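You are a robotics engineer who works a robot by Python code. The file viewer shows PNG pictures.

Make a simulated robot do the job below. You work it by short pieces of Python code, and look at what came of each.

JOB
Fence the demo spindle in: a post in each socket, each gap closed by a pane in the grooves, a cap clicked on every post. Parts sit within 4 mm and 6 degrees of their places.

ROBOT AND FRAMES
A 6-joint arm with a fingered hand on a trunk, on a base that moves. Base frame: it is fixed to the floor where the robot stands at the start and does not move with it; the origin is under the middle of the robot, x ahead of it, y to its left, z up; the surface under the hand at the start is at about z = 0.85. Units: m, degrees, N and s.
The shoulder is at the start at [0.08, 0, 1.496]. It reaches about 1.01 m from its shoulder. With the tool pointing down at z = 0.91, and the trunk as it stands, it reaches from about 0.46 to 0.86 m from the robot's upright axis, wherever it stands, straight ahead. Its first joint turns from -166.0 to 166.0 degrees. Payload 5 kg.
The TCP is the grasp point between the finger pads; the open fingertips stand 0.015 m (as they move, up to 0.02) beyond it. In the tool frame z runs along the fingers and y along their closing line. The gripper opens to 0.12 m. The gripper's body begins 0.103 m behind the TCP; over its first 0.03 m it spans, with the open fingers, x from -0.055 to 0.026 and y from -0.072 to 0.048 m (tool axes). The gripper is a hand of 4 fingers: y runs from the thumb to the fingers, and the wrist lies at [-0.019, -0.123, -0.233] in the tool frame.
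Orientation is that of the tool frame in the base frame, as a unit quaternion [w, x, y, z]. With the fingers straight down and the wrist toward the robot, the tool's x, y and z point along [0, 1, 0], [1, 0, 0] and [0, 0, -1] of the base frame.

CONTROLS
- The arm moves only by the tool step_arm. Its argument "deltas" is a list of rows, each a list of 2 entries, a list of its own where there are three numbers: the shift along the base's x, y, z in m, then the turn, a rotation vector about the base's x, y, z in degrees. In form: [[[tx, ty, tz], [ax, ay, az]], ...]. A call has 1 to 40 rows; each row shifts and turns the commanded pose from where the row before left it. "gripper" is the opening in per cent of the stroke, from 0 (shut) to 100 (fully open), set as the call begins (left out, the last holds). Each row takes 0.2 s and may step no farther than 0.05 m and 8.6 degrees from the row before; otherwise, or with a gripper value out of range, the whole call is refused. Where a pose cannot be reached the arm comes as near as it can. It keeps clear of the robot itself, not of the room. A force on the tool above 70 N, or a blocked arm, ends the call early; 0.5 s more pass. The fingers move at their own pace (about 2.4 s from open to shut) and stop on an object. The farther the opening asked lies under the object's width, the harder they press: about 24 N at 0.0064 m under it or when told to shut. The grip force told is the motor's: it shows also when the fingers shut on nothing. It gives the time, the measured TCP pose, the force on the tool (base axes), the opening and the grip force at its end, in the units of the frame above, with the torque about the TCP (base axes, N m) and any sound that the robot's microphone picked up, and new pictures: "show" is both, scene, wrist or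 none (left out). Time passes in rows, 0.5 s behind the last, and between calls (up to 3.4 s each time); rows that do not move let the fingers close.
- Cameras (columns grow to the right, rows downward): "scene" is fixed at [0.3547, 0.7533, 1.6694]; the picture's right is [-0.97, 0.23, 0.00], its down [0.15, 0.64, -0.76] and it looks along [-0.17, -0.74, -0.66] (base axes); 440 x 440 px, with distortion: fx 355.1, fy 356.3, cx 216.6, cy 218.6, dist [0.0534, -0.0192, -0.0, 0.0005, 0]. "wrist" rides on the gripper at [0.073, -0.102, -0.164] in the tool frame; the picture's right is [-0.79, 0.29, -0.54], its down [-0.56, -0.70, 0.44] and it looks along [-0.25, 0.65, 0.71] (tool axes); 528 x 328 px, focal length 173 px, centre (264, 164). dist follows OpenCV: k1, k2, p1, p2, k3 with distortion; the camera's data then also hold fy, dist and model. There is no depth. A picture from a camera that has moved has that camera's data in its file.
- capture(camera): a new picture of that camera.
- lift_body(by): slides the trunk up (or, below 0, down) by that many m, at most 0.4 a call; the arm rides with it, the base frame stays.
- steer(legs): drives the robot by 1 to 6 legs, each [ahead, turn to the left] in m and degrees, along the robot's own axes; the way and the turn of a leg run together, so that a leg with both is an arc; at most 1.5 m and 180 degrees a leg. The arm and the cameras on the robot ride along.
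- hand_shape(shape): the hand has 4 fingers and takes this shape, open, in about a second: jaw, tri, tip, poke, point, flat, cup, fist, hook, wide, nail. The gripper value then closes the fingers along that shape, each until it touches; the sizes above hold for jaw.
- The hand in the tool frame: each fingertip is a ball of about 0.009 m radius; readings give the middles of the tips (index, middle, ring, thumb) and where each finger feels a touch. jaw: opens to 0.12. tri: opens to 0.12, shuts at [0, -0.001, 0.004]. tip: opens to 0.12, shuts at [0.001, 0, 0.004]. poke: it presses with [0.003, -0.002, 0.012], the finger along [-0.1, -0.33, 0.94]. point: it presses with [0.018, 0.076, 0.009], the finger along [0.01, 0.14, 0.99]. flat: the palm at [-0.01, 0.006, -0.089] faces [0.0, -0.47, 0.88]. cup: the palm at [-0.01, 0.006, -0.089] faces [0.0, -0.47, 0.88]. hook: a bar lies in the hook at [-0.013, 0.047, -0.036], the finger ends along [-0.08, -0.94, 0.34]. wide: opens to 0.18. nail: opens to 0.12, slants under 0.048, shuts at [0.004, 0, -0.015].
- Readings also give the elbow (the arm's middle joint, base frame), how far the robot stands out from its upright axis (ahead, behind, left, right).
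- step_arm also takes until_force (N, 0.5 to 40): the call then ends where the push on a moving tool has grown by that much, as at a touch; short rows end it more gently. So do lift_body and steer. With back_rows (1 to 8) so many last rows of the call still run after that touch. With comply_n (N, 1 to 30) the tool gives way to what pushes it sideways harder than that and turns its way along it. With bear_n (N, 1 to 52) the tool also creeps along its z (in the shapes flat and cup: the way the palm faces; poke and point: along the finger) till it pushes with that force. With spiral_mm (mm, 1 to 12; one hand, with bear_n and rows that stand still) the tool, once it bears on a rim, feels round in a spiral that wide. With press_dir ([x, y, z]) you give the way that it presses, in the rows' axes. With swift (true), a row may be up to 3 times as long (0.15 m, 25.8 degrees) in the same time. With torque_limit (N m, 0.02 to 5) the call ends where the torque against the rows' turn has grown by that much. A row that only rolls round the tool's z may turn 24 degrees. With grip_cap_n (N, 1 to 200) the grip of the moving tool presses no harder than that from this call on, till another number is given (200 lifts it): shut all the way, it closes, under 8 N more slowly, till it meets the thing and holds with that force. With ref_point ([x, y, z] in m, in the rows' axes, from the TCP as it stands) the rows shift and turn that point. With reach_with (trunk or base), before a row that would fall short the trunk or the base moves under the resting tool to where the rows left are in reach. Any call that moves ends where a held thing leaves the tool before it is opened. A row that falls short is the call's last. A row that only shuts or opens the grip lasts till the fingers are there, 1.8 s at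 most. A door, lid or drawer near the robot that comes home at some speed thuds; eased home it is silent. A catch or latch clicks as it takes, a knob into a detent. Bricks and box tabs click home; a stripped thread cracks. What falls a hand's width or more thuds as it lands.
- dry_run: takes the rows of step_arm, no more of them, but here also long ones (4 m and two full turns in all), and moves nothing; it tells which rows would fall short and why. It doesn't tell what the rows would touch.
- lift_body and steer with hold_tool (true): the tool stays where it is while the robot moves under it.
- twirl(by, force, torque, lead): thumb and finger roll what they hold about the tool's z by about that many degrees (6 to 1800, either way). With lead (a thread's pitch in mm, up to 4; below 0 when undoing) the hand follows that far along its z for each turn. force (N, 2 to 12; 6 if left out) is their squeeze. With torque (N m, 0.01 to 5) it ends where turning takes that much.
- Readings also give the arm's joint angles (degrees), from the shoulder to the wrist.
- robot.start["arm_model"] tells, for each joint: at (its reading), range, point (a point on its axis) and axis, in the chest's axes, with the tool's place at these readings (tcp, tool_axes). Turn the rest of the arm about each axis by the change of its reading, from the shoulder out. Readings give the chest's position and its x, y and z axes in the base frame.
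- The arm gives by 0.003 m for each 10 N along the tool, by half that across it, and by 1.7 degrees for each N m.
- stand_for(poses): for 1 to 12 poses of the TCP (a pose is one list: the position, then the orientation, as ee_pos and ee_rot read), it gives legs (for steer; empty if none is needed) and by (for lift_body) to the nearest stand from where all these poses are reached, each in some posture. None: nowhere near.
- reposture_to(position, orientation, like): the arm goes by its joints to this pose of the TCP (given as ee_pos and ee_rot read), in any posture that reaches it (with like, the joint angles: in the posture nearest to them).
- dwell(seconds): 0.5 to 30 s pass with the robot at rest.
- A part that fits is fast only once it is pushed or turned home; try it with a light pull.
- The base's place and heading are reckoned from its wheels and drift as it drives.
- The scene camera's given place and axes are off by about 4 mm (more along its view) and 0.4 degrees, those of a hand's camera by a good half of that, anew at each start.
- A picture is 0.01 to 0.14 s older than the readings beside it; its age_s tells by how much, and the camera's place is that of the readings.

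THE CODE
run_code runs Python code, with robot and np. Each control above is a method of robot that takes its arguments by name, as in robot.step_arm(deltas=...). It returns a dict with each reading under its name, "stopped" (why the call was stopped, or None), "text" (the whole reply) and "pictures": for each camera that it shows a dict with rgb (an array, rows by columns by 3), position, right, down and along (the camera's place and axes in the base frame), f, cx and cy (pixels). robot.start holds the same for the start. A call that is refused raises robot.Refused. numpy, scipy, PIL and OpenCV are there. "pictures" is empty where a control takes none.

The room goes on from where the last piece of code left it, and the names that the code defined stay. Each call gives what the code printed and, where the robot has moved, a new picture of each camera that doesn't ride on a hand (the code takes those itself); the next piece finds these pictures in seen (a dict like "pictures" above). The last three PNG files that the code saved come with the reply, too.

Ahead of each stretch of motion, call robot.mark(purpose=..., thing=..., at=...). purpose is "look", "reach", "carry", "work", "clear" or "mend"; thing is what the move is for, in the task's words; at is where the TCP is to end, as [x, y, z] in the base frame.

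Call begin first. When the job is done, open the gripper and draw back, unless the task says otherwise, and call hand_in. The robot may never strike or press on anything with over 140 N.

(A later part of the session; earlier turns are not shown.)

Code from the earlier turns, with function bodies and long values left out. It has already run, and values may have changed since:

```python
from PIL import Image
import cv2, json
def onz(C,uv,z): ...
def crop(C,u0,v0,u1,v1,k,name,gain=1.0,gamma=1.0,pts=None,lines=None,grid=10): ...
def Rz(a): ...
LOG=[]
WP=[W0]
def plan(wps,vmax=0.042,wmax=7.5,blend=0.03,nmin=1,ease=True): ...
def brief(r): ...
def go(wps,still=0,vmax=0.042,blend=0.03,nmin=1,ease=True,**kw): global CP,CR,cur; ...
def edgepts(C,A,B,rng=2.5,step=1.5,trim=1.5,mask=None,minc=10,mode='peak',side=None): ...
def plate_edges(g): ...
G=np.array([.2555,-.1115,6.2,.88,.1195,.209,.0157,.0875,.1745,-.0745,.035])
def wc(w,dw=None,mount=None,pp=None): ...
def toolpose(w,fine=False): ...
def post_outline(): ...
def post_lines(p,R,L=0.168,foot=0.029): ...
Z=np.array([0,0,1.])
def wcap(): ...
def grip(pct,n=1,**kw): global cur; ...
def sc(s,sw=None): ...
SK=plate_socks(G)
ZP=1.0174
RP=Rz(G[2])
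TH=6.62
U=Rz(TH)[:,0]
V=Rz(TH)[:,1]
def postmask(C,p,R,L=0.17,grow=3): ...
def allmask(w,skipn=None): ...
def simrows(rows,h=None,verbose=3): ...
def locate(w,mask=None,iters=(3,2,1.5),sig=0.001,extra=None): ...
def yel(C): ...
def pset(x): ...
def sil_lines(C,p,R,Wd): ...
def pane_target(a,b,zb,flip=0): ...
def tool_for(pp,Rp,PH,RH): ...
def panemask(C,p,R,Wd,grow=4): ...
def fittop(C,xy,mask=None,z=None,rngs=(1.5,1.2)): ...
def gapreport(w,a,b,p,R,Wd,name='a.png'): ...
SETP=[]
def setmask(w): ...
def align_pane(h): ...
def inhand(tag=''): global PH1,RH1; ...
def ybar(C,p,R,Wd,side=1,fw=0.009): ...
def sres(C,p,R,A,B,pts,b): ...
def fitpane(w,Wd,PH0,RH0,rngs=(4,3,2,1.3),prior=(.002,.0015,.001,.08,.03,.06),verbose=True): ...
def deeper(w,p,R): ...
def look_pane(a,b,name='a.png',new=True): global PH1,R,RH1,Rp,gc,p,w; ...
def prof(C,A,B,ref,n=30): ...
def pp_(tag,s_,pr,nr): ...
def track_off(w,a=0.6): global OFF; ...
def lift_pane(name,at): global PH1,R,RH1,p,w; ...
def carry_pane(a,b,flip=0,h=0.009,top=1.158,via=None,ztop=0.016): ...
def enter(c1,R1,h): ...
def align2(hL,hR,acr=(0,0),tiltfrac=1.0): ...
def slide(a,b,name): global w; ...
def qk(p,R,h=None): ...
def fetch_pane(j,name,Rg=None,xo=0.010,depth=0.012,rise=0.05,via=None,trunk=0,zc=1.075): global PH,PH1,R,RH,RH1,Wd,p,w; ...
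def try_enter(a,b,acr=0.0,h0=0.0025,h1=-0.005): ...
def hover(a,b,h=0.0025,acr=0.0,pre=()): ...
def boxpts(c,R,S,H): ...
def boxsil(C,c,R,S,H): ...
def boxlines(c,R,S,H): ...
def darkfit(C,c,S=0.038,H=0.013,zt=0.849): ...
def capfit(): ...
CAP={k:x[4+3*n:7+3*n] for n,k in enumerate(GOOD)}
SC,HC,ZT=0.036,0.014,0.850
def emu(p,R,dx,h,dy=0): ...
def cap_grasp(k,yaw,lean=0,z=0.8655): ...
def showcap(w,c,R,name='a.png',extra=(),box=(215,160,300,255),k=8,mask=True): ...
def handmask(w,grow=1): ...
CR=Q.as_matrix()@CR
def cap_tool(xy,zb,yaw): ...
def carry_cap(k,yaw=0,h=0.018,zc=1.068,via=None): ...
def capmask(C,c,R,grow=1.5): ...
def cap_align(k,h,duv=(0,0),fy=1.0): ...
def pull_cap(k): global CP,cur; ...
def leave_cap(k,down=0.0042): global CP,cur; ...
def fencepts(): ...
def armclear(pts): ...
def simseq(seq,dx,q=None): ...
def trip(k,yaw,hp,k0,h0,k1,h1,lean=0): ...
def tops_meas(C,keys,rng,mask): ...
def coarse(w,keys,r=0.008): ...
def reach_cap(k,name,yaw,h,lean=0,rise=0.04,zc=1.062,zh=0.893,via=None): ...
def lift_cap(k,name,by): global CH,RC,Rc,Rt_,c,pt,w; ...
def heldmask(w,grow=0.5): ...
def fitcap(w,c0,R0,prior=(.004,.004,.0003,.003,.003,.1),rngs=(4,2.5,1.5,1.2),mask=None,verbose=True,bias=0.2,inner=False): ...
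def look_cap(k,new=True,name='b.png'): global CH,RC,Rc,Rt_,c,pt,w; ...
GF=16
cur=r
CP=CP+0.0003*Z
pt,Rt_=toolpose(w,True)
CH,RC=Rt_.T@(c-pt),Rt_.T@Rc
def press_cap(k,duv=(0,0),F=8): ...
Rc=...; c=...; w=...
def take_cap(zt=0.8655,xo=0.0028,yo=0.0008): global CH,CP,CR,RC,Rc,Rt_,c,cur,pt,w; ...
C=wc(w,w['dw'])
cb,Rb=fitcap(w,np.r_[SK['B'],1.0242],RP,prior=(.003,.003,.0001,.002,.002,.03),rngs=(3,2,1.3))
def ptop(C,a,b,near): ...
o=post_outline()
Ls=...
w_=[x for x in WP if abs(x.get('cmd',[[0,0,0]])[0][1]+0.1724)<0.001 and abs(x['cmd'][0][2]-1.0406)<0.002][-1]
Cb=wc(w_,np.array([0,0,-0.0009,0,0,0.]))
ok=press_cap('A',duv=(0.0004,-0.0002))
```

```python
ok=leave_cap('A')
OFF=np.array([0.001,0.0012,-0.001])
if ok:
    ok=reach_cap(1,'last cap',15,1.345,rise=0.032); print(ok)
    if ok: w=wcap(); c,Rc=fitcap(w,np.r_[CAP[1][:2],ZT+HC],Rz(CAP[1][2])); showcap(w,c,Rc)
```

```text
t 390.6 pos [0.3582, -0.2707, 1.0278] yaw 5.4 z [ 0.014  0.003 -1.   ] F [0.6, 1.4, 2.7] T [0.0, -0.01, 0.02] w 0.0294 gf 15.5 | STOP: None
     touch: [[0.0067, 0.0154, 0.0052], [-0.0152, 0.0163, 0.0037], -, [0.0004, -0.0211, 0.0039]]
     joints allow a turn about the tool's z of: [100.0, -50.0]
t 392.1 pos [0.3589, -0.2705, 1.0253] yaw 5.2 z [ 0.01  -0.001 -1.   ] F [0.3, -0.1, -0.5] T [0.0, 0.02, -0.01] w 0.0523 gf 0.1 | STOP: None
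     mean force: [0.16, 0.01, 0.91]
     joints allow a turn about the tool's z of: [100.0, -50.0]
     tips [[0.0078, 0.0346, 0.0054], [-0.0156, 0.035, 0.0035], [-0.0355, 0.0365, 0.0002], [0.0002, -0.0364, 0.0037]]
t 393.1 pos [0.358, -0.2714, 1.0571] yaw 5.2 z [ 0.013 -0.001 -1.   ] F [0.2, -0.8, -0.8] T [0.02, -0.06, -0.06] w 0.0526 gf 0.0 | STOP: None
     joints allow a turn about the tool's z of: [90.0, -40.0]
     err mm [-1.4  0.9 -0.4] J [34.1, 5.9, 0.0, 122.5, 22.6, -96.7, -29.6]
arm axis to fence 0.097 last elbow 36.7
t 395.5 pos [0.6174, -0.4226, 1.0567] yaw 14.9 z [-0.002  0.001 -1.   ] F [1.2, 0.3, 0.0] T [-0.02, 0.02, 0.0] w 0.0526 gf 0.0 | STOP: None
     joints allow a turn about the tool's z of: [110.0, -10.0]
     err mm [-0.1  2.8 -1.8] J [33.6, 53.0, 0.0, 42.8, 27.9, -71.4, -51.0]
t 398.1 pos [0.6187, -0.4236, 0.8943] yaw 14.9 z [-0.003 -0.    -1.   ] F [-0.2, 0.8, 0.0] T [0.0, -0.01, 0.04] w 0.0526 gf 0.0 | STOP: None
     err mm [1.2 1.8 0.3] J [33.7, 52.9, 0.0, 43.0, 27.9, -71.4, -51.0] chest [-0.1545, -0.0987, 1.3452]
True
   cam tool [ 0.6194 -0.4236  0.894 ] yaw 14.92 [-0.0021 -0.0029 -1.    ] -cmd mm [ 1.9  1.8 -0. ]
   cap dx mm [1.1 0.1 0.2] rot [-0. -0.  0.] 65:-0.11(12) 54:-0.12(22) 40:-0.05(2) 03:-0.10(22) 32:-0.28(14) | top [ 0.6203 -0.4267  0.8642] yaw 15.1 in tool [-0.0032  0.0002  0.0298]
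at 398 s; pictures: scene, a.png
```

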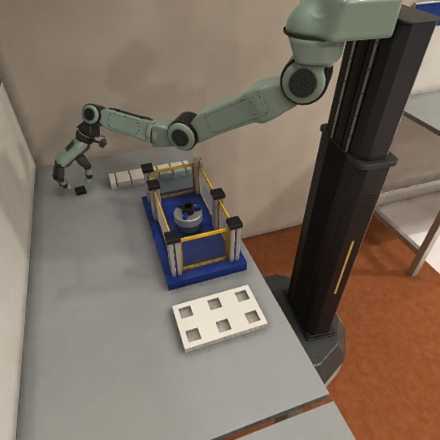

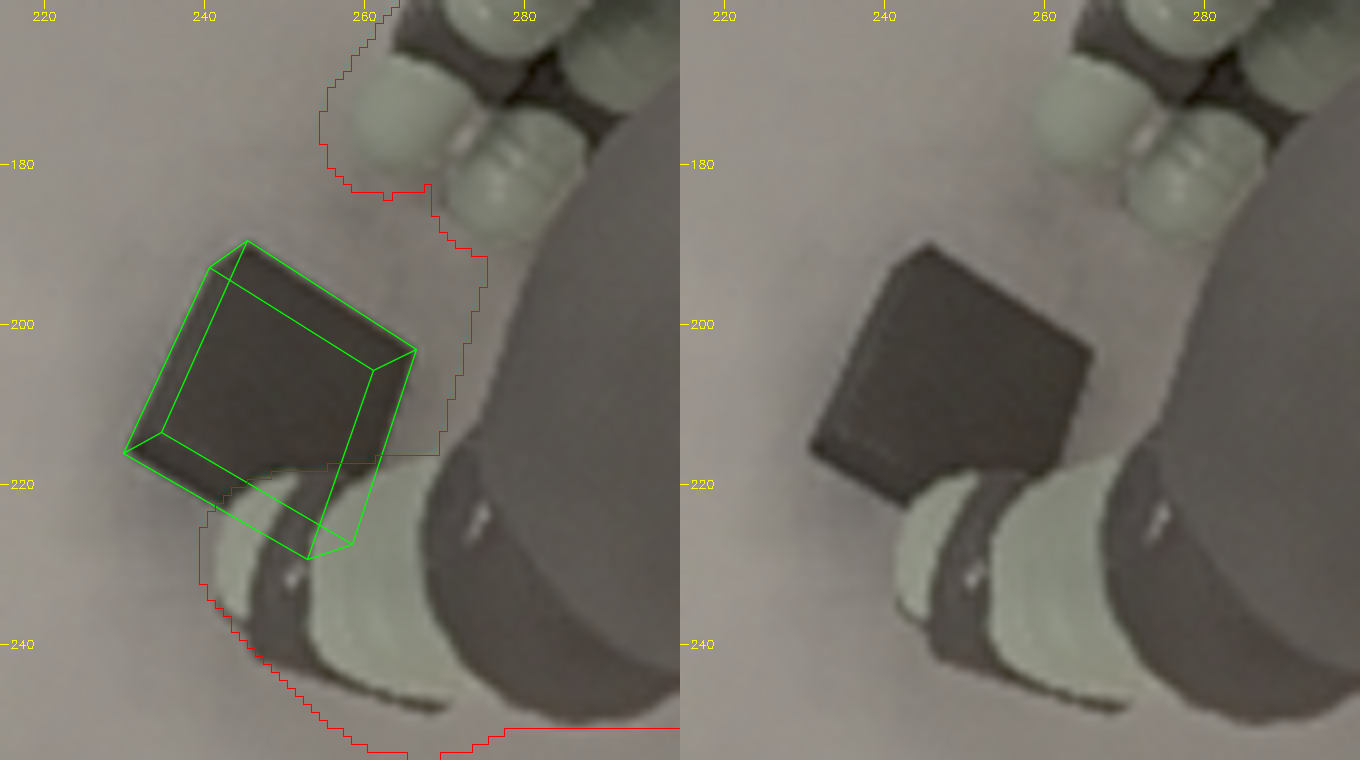

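```python
ok=take_cap(); print(ok,CH)
if ok: ok=lift_cap('F','last cap to the near right post',0.2)
if ok: ok=carry_cap('F',h=0.008,zc=1.064)
if ok: look_cap('F')
```

```text
shift mm [ -0.6  -0.6 -28.4] turn 0.2
t 399.4 pos [0.6174, -0.4238, 0.866] yaw 14.9 z [-0.003 -0.    -1.   ] F [-0.9, -0.4, 1.3] T [0.01, 0.08, 0.03] w 0.0526 gf 0.1 | STOP: None
     touch: [[0.0116, 0.037, 0.0151], -, -, [0.0055, -0.0407, 0.0154]]
     joints allow a turn about the tool's z of: [100.0, 0.0]
   cam tool [ 0.6184 -0.4233  0.8643] yaw 14.87 [-0.0024 -0.0007 -1.    ] -cmd mm [ 1.5  2.7 -1.2]
   cap dx mm [-0.4  0.8  0. ] rot [ 0.  -0.  -0.3] 65:-0.00(16) 54:-0.04(23) 40:-0.01(3) 03:-0.06(17) | top [ 0.6197 -0.4261  0.8643] yaw 14.8 in tool [-0.0031  0.0005  0.0001]
t 400.7 pos [0.6178, -0.4233, 0.8663] yaw 14.9 z [-0.003 -0.    -1.   ] F [0.2, -0.4, 2.3] T [0.04, 0.0, -0.02] w 0.0334 gf 15.7 | STOP: None
     mean force: [-0.12, -0.12, 2.36]
     touch: [[0.0106, 0.0205, 0.0098], [-0.014, 0.0166, 0.0043], -, [0.0006, -0.0223, 0.0055]]
     joints allow a turn about the tool's z of: [100.0, 0.0]
     tips [[0.0075, 0.0243, 0.0047], [-0.0139, 0.0252, 0.004], [-0.0349, 0.0204, -0.0003], [0.0001, -0.0283, 0.0035]]
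   cam tool [ 0.6199 -0.4226  0.8652] yaw 14.89 [-0.0011 -0.0014 -1.    ] -cmd mm [ 2.9  3.4 -0.3]
   cap dx mm [ 1.1 -0.4  0.1] rot [ 0.  -0.  -0.5] 65:-0.05(7) 54:-0.08(23) 40:0.04(3) 03:-0.12(13) | top [ 0.6209 -0.4261  0.8643] yaw 14.3 in tool [-0.0037  0.0001  0.0009]
True [-0.0037  0.0001  0.0009]
t 403.5 pos [0.6175, -0.4235, 1.0633] yaw 14.9 z [-0.006 -0.001 -1.   ] F [-0.2, 0.1, 0.0] T [0.03, -0.04, 0.02] w 0.0325 gf 15.7 | STOP: None
     touch: [[0.0086, 0.0184, 0.0062], [-0.0143, 0.0185, 0.0042], -, [0.0006, -0.0187, 0.0021]]
     err mm [ 0.6  2.5 -2.3] J [33.7, 53.3, 0.0, 37.0, 28.9, -66.5, -53.8] chest [-0.1547, -0.101, 1.5467]
   cam tool [ 0.6193 -0.4236  1.0625] yaw 14.93 [-0.0038 -0.001  -1.    ] -cmd mm [ 2.3  2.4 -3.1]
   cap dx mm [ 1.9  0.  -0. ] rot [0.1 0.1 0.1] 65:0.06(8) 54:-0.01(23) 40:0.04(3) 03:0.02(16) | top [ 0.6221 -0.4266  1.0616] yaw 14.4 in tool [-0.0037  0.002   0.0009]
J6 min -101.1 elbow 45.0 131.4
t 406.9 pos [0.1839, -0.2908, 1.0415] yaw 6.9 z [-0.008 -0.003 -1.   ] F [0.2, 0.3, -0.8] T [0.02, 0.0, -0.01] w 0.031 gf 16.0 | STOP: None
     touch: [[0.0082, 0.0187, 0.0046], [-0.014, 0.0183, 0.005], -, [0.0, -0.0186, 0.0039]]
     joints allow a turn about the tool's z of: [20.0, -20.0]
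     err mm [0.1 1.3 0.2] J [58.7, -12.3, 0.0, 131.9, 33.1, -100.1, -53.3]
   cam tool [ 0.1851 -0.2903  1.0416] yaw 7.03 [-0.0094 -0.0035 -0.9999] -cmd mm [1.3 1.8 0.3]
   located: dw mm [0.5 0.1 0.1] [ 0.01 -0.02 -0.06] n 69 med 0.44 tool [ 0.1857 -0.2903  1.0417] -cmd [1.8 1.8 0.4] [-0.0091 -0.0033 -1.    ] yaw 6.97
   cap dx mm [-0.3  0.1 -0.3] rot [-0.7  0.8 -0.2] 65:-0.18(7) 54:0.00(23) 40:-0.01(3) 03:0.03(14) 12:0.06(7) 10:-0.06(8) | top [ 0.1878 -0.2936  1.0405] yaw 6.3 in tool [-0.0035  0.0017  0.0012]
   cap rim vs post F u 0.2 v 0.5 h 9.1 yaw -0.4 up [0.0215 0.014  0.9997]
at 407 s; pictures: scene, a.png, b.png
```

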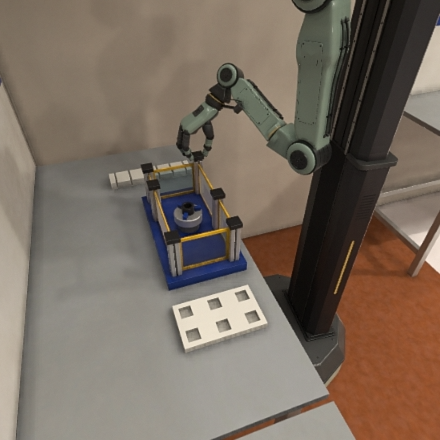

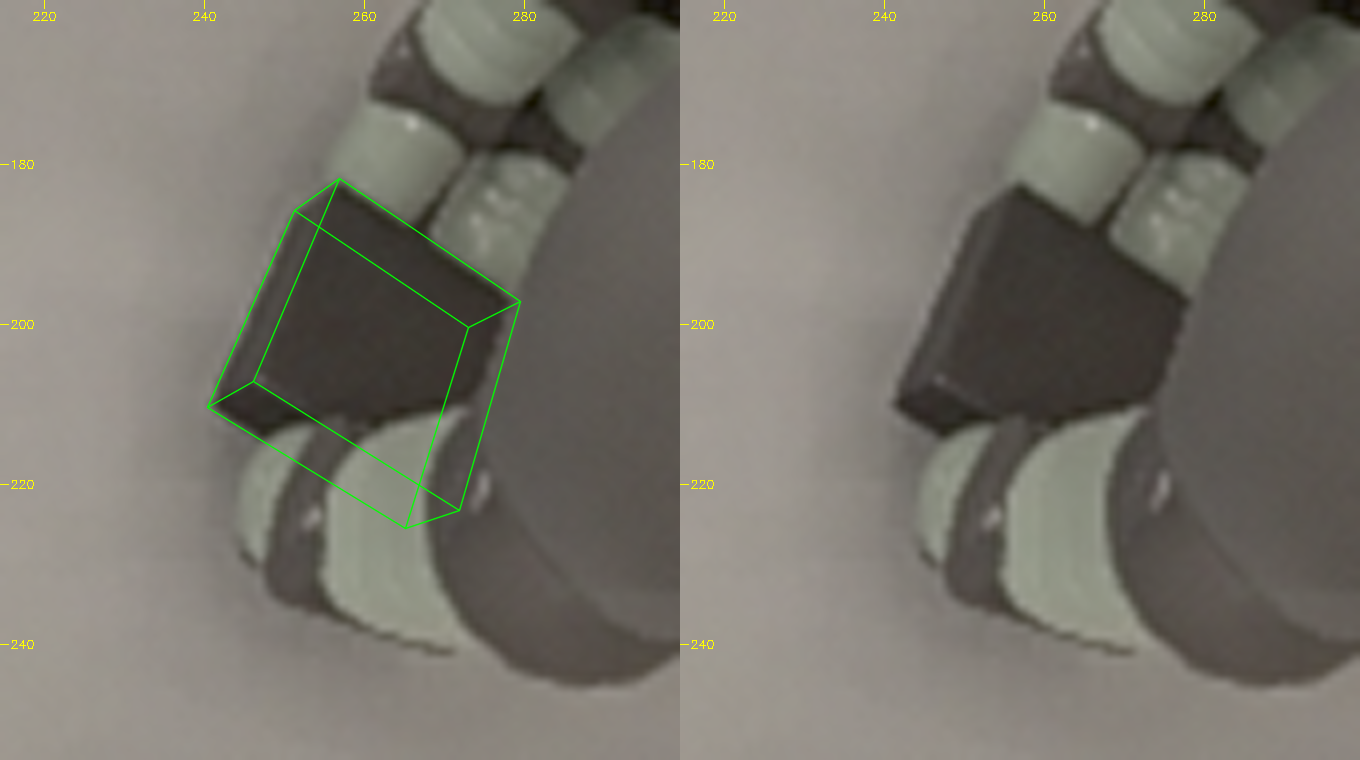

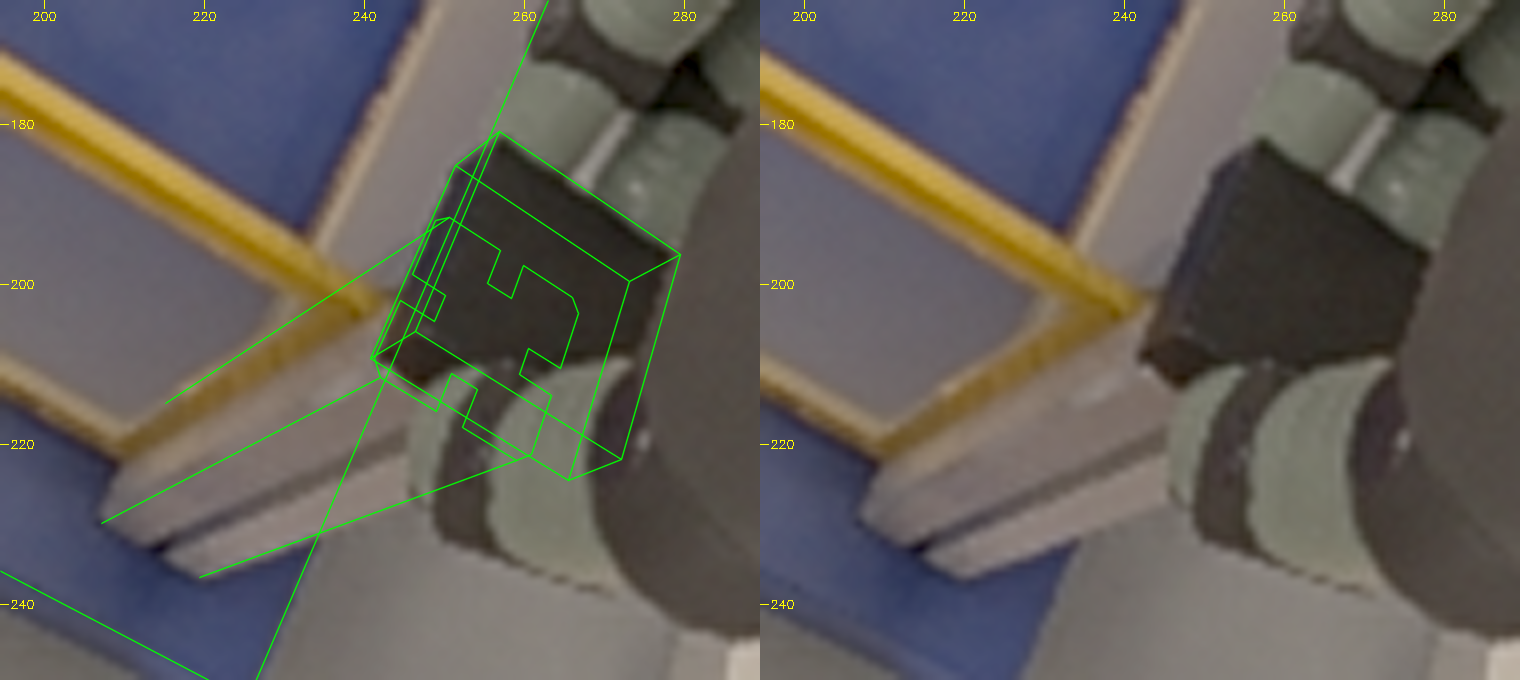

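```python
C=wc(w,w['dw']); print('pane FE',ptop(C,'F','E',0))
ok=press_cap('F',duv=(0.0,-0.0005))
if ok or 'snap' in cur['text']: r=pull_cap('F')
```

```text
pane FE (array([1.5433, 0.0001]), 27)
   corr mm [-0.3 -1.2 -7.1]
t 409.7 pos [0.1835, -0.291, 1.0264] yaw 7.4 z [ 0.008  0.009 -1.   ] F [0.4, -0.4, 2.4] T [0.03, -0.03, 0.0] w 0.0309 gf 15.7 | STOP: stopped in row 12: the force on the tool changed by as much as was asked; the commanded pose now lies on the row's line, as far along as the tool got
     touch: [[0.0073, 0.0187, 0.0034], [-0.0148, 0.0183, 0.0041], -, [-0.0003, -0.0186, 0.0045]]
     joints allow a turn about the tool's z of: [20.0, -30.0]
     heard: snap
     stopped in row 12: the force on the tool changed by as much as was asked; the commanded pose now lies on the row's line, as far along as the tool got
   cam tool [ 0.1857 -0.2904  1.0264] yaw 7.48 [ 0.0079  0.006  -1.    ] -cmd mm [2.2 0.6 0. ]
   located: dw mm [-0. -0. -0.] [ 0.01  0.   -0.06] n 72 med 0.29 tool [ 0.1856 -0.2905  1.0264] -cmd [2.1 0.5 0. ] [ 0.0079  0.0062 -0.9999] yaw 7.42
   cap dx mm [-0.1 -0.1  0.1] rot [-1.1  0.1  0.5] 65:-0.07(7) 54:0.01(23) 40:0.08(3) 03:-0.08(19) 12:0.07(7) 10:-0.07(16) | top [ 0.1878 -0.2939  1.0253] yaw 7.2 in tool [-0.0037  0.0016  0.0011]
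   cap rim vs post F u 0.4 v 0.0 h -6.1 yaw 0.6 up [0.004  0.0238 0.9997]
snap True depth -6.1
t 411.1 pos [0.1847, -0.2904, 1.0267] yaw 7.5 z [ 0.006  0.01  -1.   ] F [0.9, -0.6, -1.4] T [0.0, 0.01, -0.01] w 0.03 gf 16.0 | STOP: None
     mean force: [-0.3, -0.04, -1.81]
     touch: [[0.007, 0.0182, 0.0043], [-0.0138, 0.0178, 0.0042], -, [0.0002, -0.0185, 0.0041]]
     joints allow a turn about the tool's z of: [20.0, -30.0]
   cam tool [ 0.1852 -0.291   1.0276] yaw 7.52 [ 0.0061  0.0087 -0.9999] -cmd mm [ 1.7 -0.  -1.8]
   located: dw mm [0.5 0.1 0.1] [ 0.02 -0.02 -0.07] n 73 med 0.25 tool [ 0.1857 -0.2911  1.0277] -cmd [ 2.2 -0.1 -1.7] [ 0.0065  0.009  -0.9999] yaw 7.44
   cap dx mm [-0.4  0.1 -0.2] rot [-0.2  0.  -1.2] 65:-0.03(7) 54:-0.01(23) 40:0.21(3) 03:-0.08(14) 12:-0.02(6) 10:-0.06(16) | top [ 0.1874 -0.2944  1.0264] yaw 6.1 in tool [-0.0036  0.0013  0.0013]
   cap rim vs post F u -0.0 v -0.5 h -5.0 yaw -0.5 up [0.0057 0.0247 0.9997]
at 411 s; pictures: scene, b.png
```

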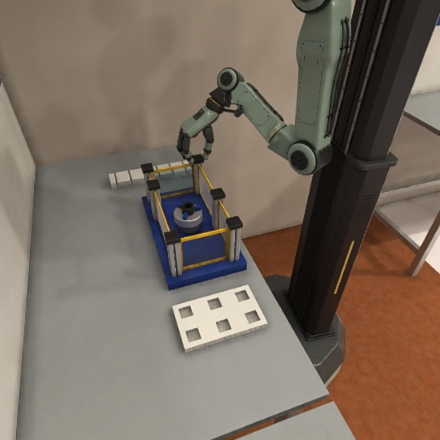

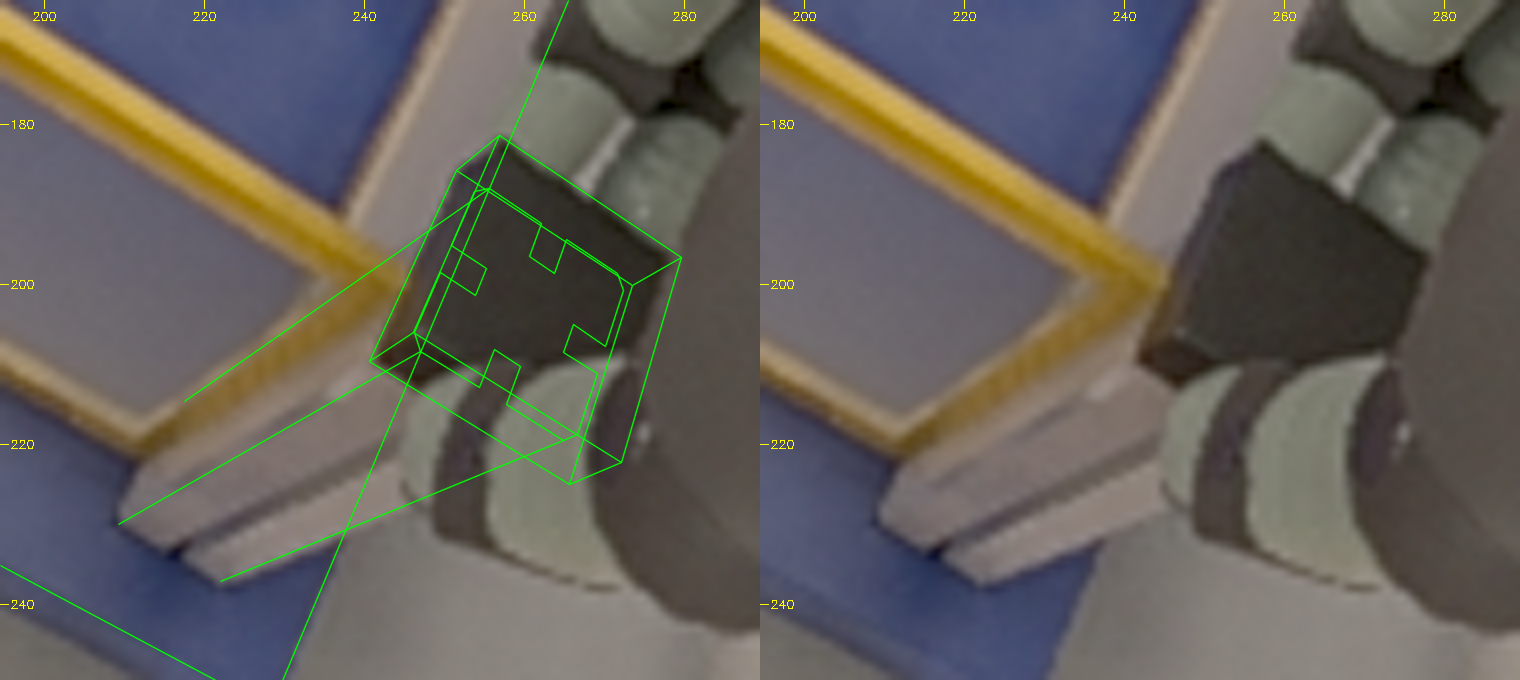

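```python
ok=leave_cap('F')
if ok:
    tg=np.array([0.27,-0.40,1.14]); wps=[(CP+0.05*Z,CR),(tg,CR)]
    rows,_,_=plan(wps,blend=0.015); t=robot.dry_run(deltas=rows)['text']; o=simrows(rows,verbose=0); print(t.split('\n')[0],min(armclear(x[3]) for x in o),min(x[2][5] for x in o))
    if t.startswith('every'):
        robot.mark(purpose='clear',thing='the finished fence',at=tg.tolist())
        r=go(wps,blend=0.015,vmax=0.03,gripper=70,still=1)
        w=wcap(); locate(w,allmask(w)|setmask(w)|handmask(w,3),sig=0.0015); C=wc(w,w['dw']); crop(C,0,0,400,328,3,'a.png',gamma=0.75,grid=0)
```

```text
t 412.1 pos [0.1846, -0.2916, 1.0267] yaw 7.5 z [ 0.006  0.01  -1.   ] F [-1.0, 0.0, 2.5] T [0.0, 0.09, 0.05] w 0.03 gf 16.3 | STOP: None
     touch: [[0.0071, 0.0176, 0.0039], [-0.0141, 0.017, 0.0036], -, [0.0002, -0.0187, 0.0031]]
     joints allow a turn about the tool's z of: [20.0, -30.0]
t 413.4 pos [0.1857, -0.2919, 1.0247] yaw 7.5 z [ 0.008  0.009 -1.   ] F [0.4, 0.7, -0.1] T [0.0, -0.01, -0.01] w 0.0512 gf 0.0 | STOP: None
     mean force: [-0.5, 0.06, 1.27]
     joints allow a turn about the tool's z of: [20.0, -30.0]
     tips [[0.0072, 0.0341, 0.005], [-0.0149, 0.0347, 0.004], [-0.035, 0.0362, -0.0004], [0.0001, -0.0374, 0.0049]]
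every row is in reach 0.21266264324873008 -111.56650475175653
t 415.4 pos [0.2702, -0.4017, 1.1406] yaw 7.5 z [ 0.006  0.01  -1.   ] F [-0.2, 0.0, -0.1] T [0.01, 0.0, 0.0] w 0.0841 gf 0.1 | STOP: None
     joints allow a turn about the tool's z of: [100.0, -10.0]
     err mm [ 0.2 -1.7  0.6] J [57.3, 14.3, 0.0, 120.4, 36.3, -112.0, -43.0]
   cam tool [ 0.2709 -0.3993  1.1401] yaw 7.50 [ 0.0039  0.0103 -0.9999] -cmd mm [0.9 0.7 0.1]
   nothing to locate by
at 415 s; pictures: scene, a.png
```

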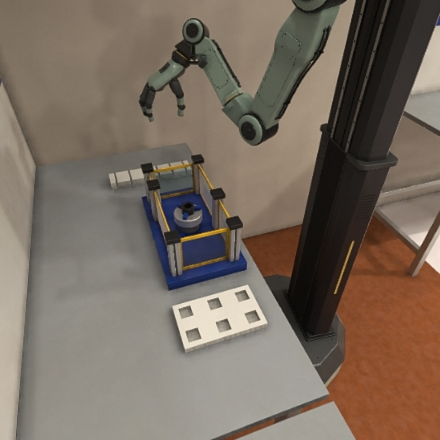

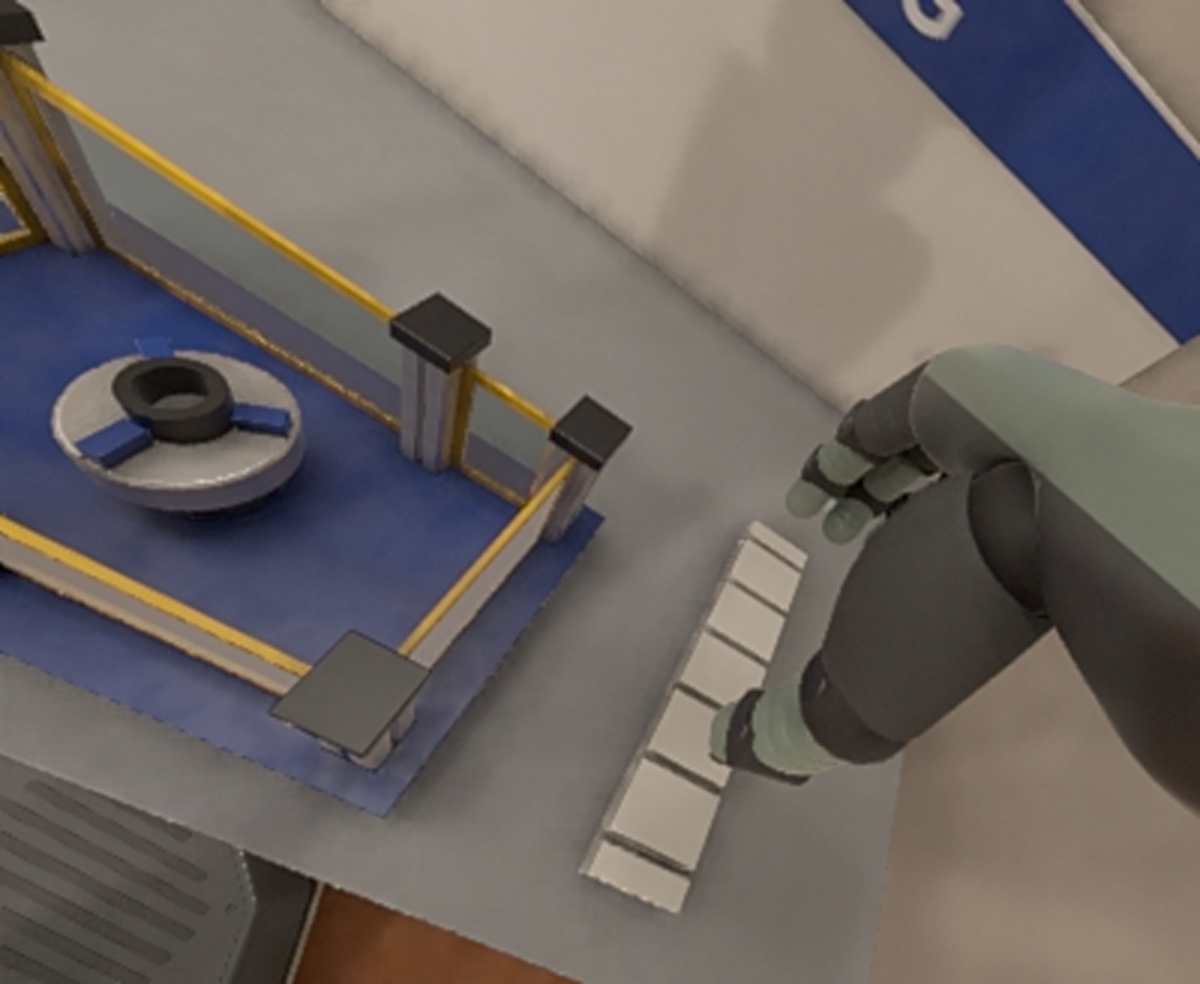

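```python
imgs=[robot.capture(camera='scene')['pictures']['scene'] for _ in range(4)]
s=dict(imgs[0]); s['rgb']=np.mean([x['rgb'] for x in imgs],0).round().astype(np.uint8); S_=sc(s)
print('scene cam pos',s['position'],robot.start['pictures']['scene']['position'])
Ls=[l for k in SK for l in boxlines(np.r_[SK[k],1.0242],RP,SC,HC)[:1]]+[np.array([np.r_[SK[a],1.005],np.r_[SK[b],1.005]]) for a,b in SETP]+[np.array([A,B]) for A,B,_,n in plate_edges(G) if n[0]=='P']
Image.fromarray(np.hstack([crop(S_,130,145,255,295,6,None,gamma=0.8,grid=0,lines=Ls),crop(S_,130,145,255,295,6,None,gamma=0.8,grid=0)])).save('b.png')
s0=robot.start['pictures']['scene']
Image.fromarray(np.hstack([cv2.resize(x['rgb'][130:380,20:290],None,fx=2.7,fy=2.7,interpolation=cv2.INTER_CUBIC) for x in (s0,s)])).save('c.png')
locate(w,handmask(w,3)|setmask(w)|np.max([postmask(wc(w),np.r_[SK[q],1.025],RP,L=0.15,grow=5) for q in SK],0),sig=0.0015)
for k in 'FAB':
    cb,Rb=fitcap(w,np.r_[SK[k],1.0242],RP,prior=(.003,.003,.003,.03,.03,.05),rngs=(2.5,1.5,1.2),mask=handmask(w),verbose=False,bias=0.05)
    print(k,'off mm',((cb[:2]-SK[k])@np.c_[U[:2],V[:2]]*1e3).round(1),'top z %.4f'%cb[2],'yaw %.1f'%(np.degrees(np.arctan2(Rb[1,0],Rb[0,0]))-TH),'tilt %.1f'%np.degrees(np.arccos(Rb[2,2])))
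C=wc(w,w['dw']); crop(C,0,0,260,300,4,'a.png',gamma=0.75,grid=0,lines=Ls)
```

```text
scene cam pos [0.3547 0.7533 1.6694] [0.3547 0.7533 1.6694]
   nothing to locate by
F off mm [-0.3  2.5] top z 1.0178 yaw 0.6 tilt 3.0
A off mm [0.2 1.2] top z 1.0217 yaw -0.3 tilt 0.8
B off mm [0.1 2.1] top z 1.0217 yaw -0.4 tilt 0.7
at 415 s; pictures: b.png, c.png, a.png
```

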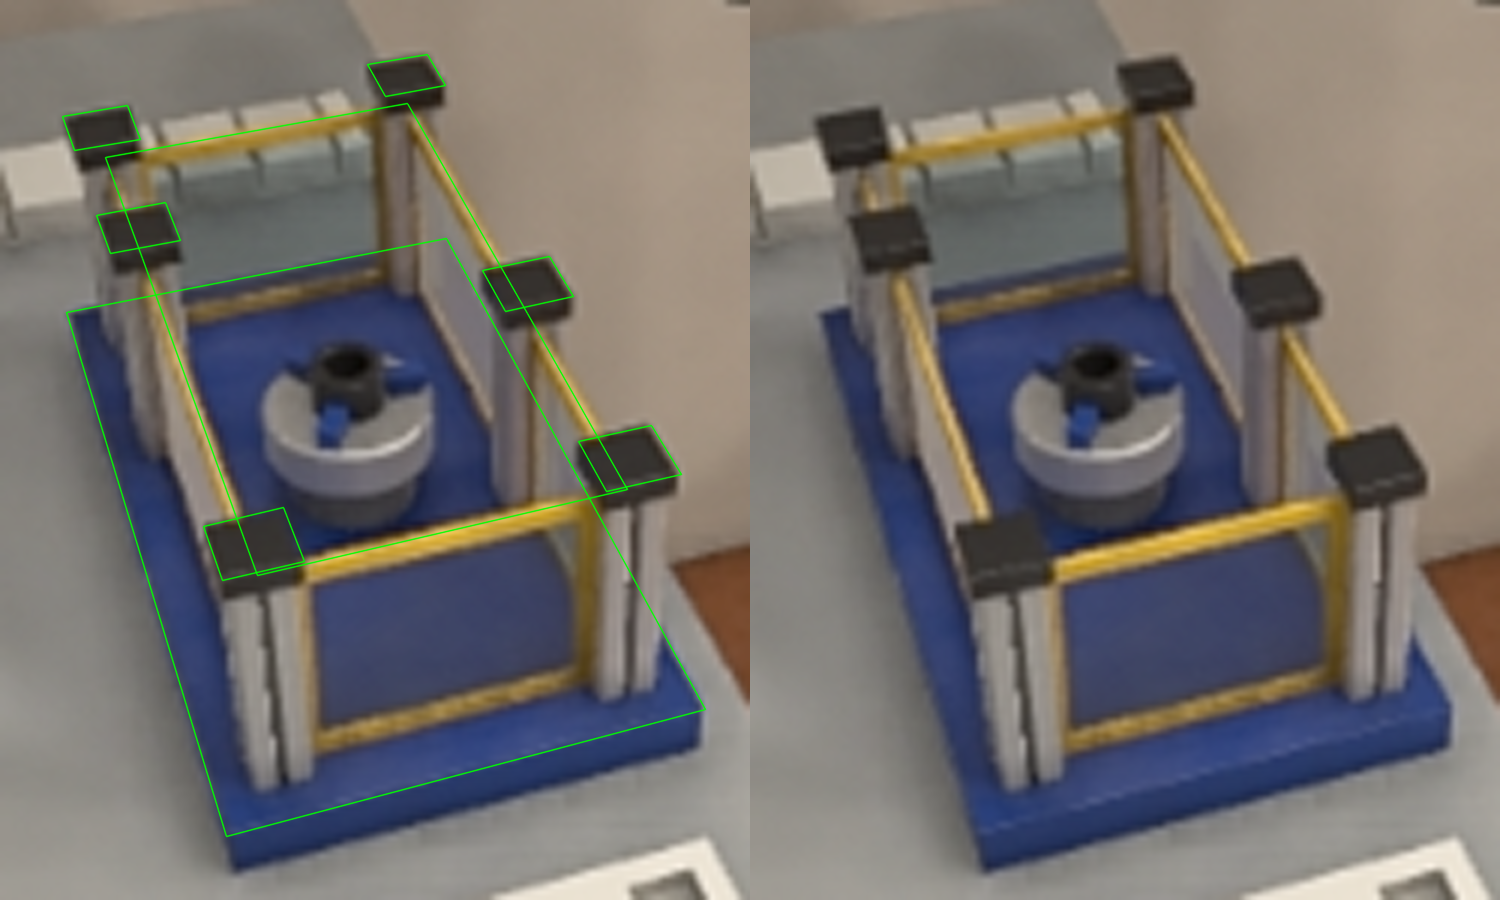

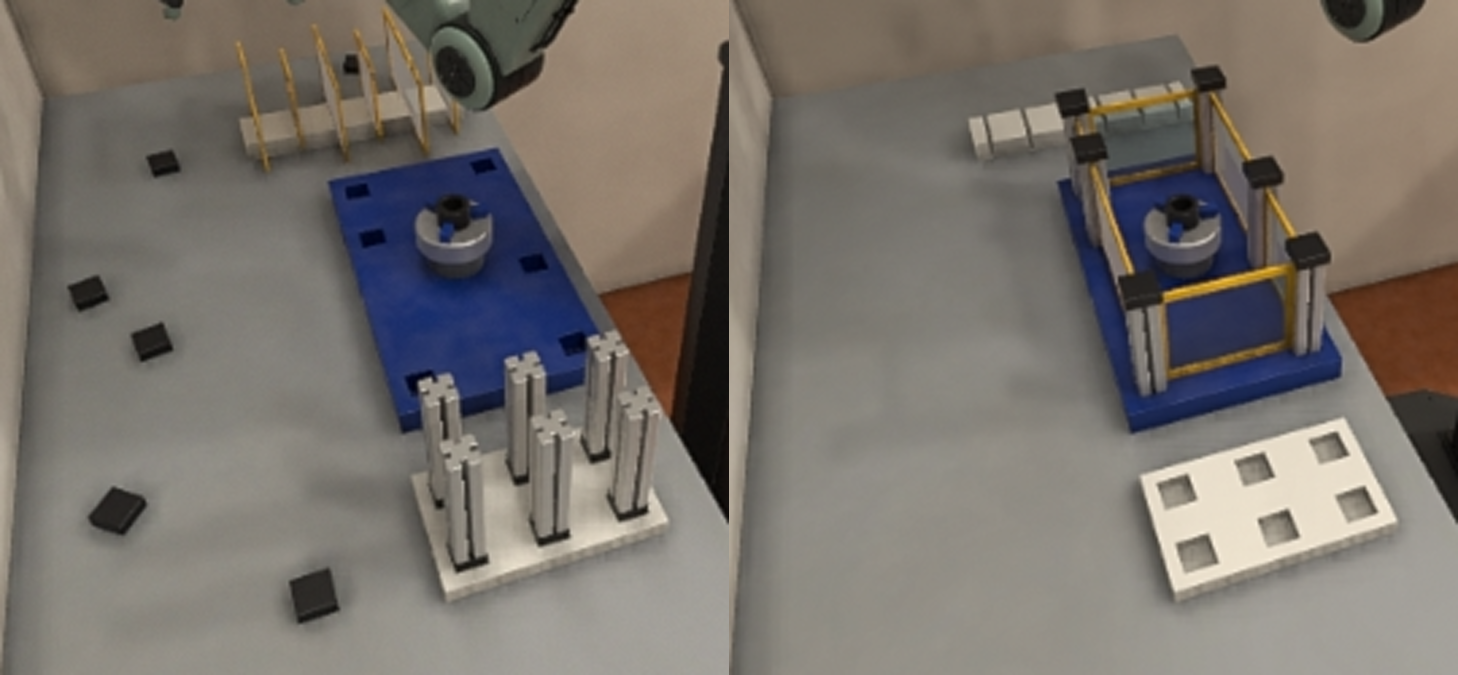

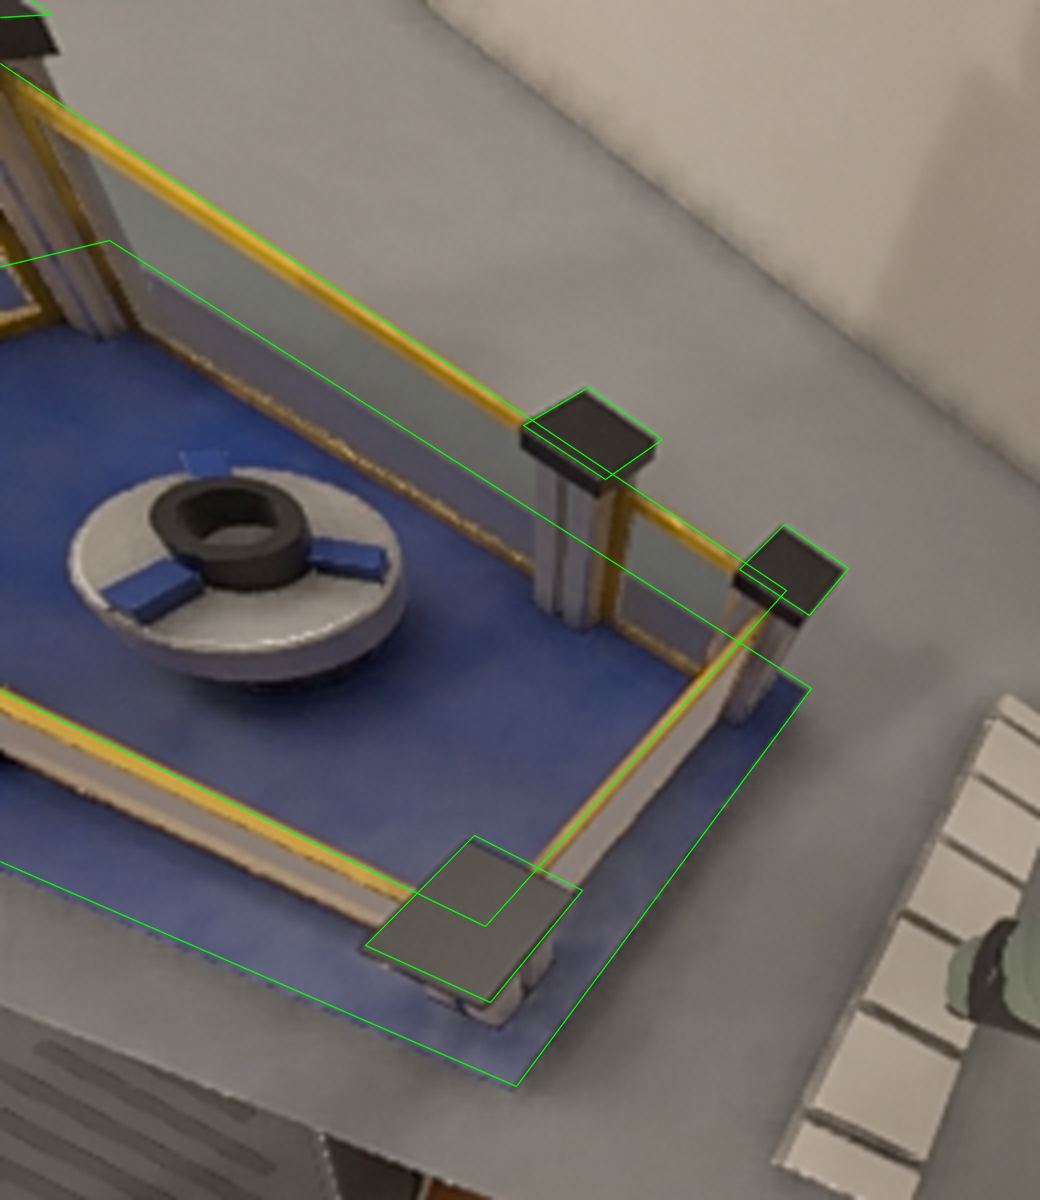

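Request:
hand_in()

```text
Handed in.
```

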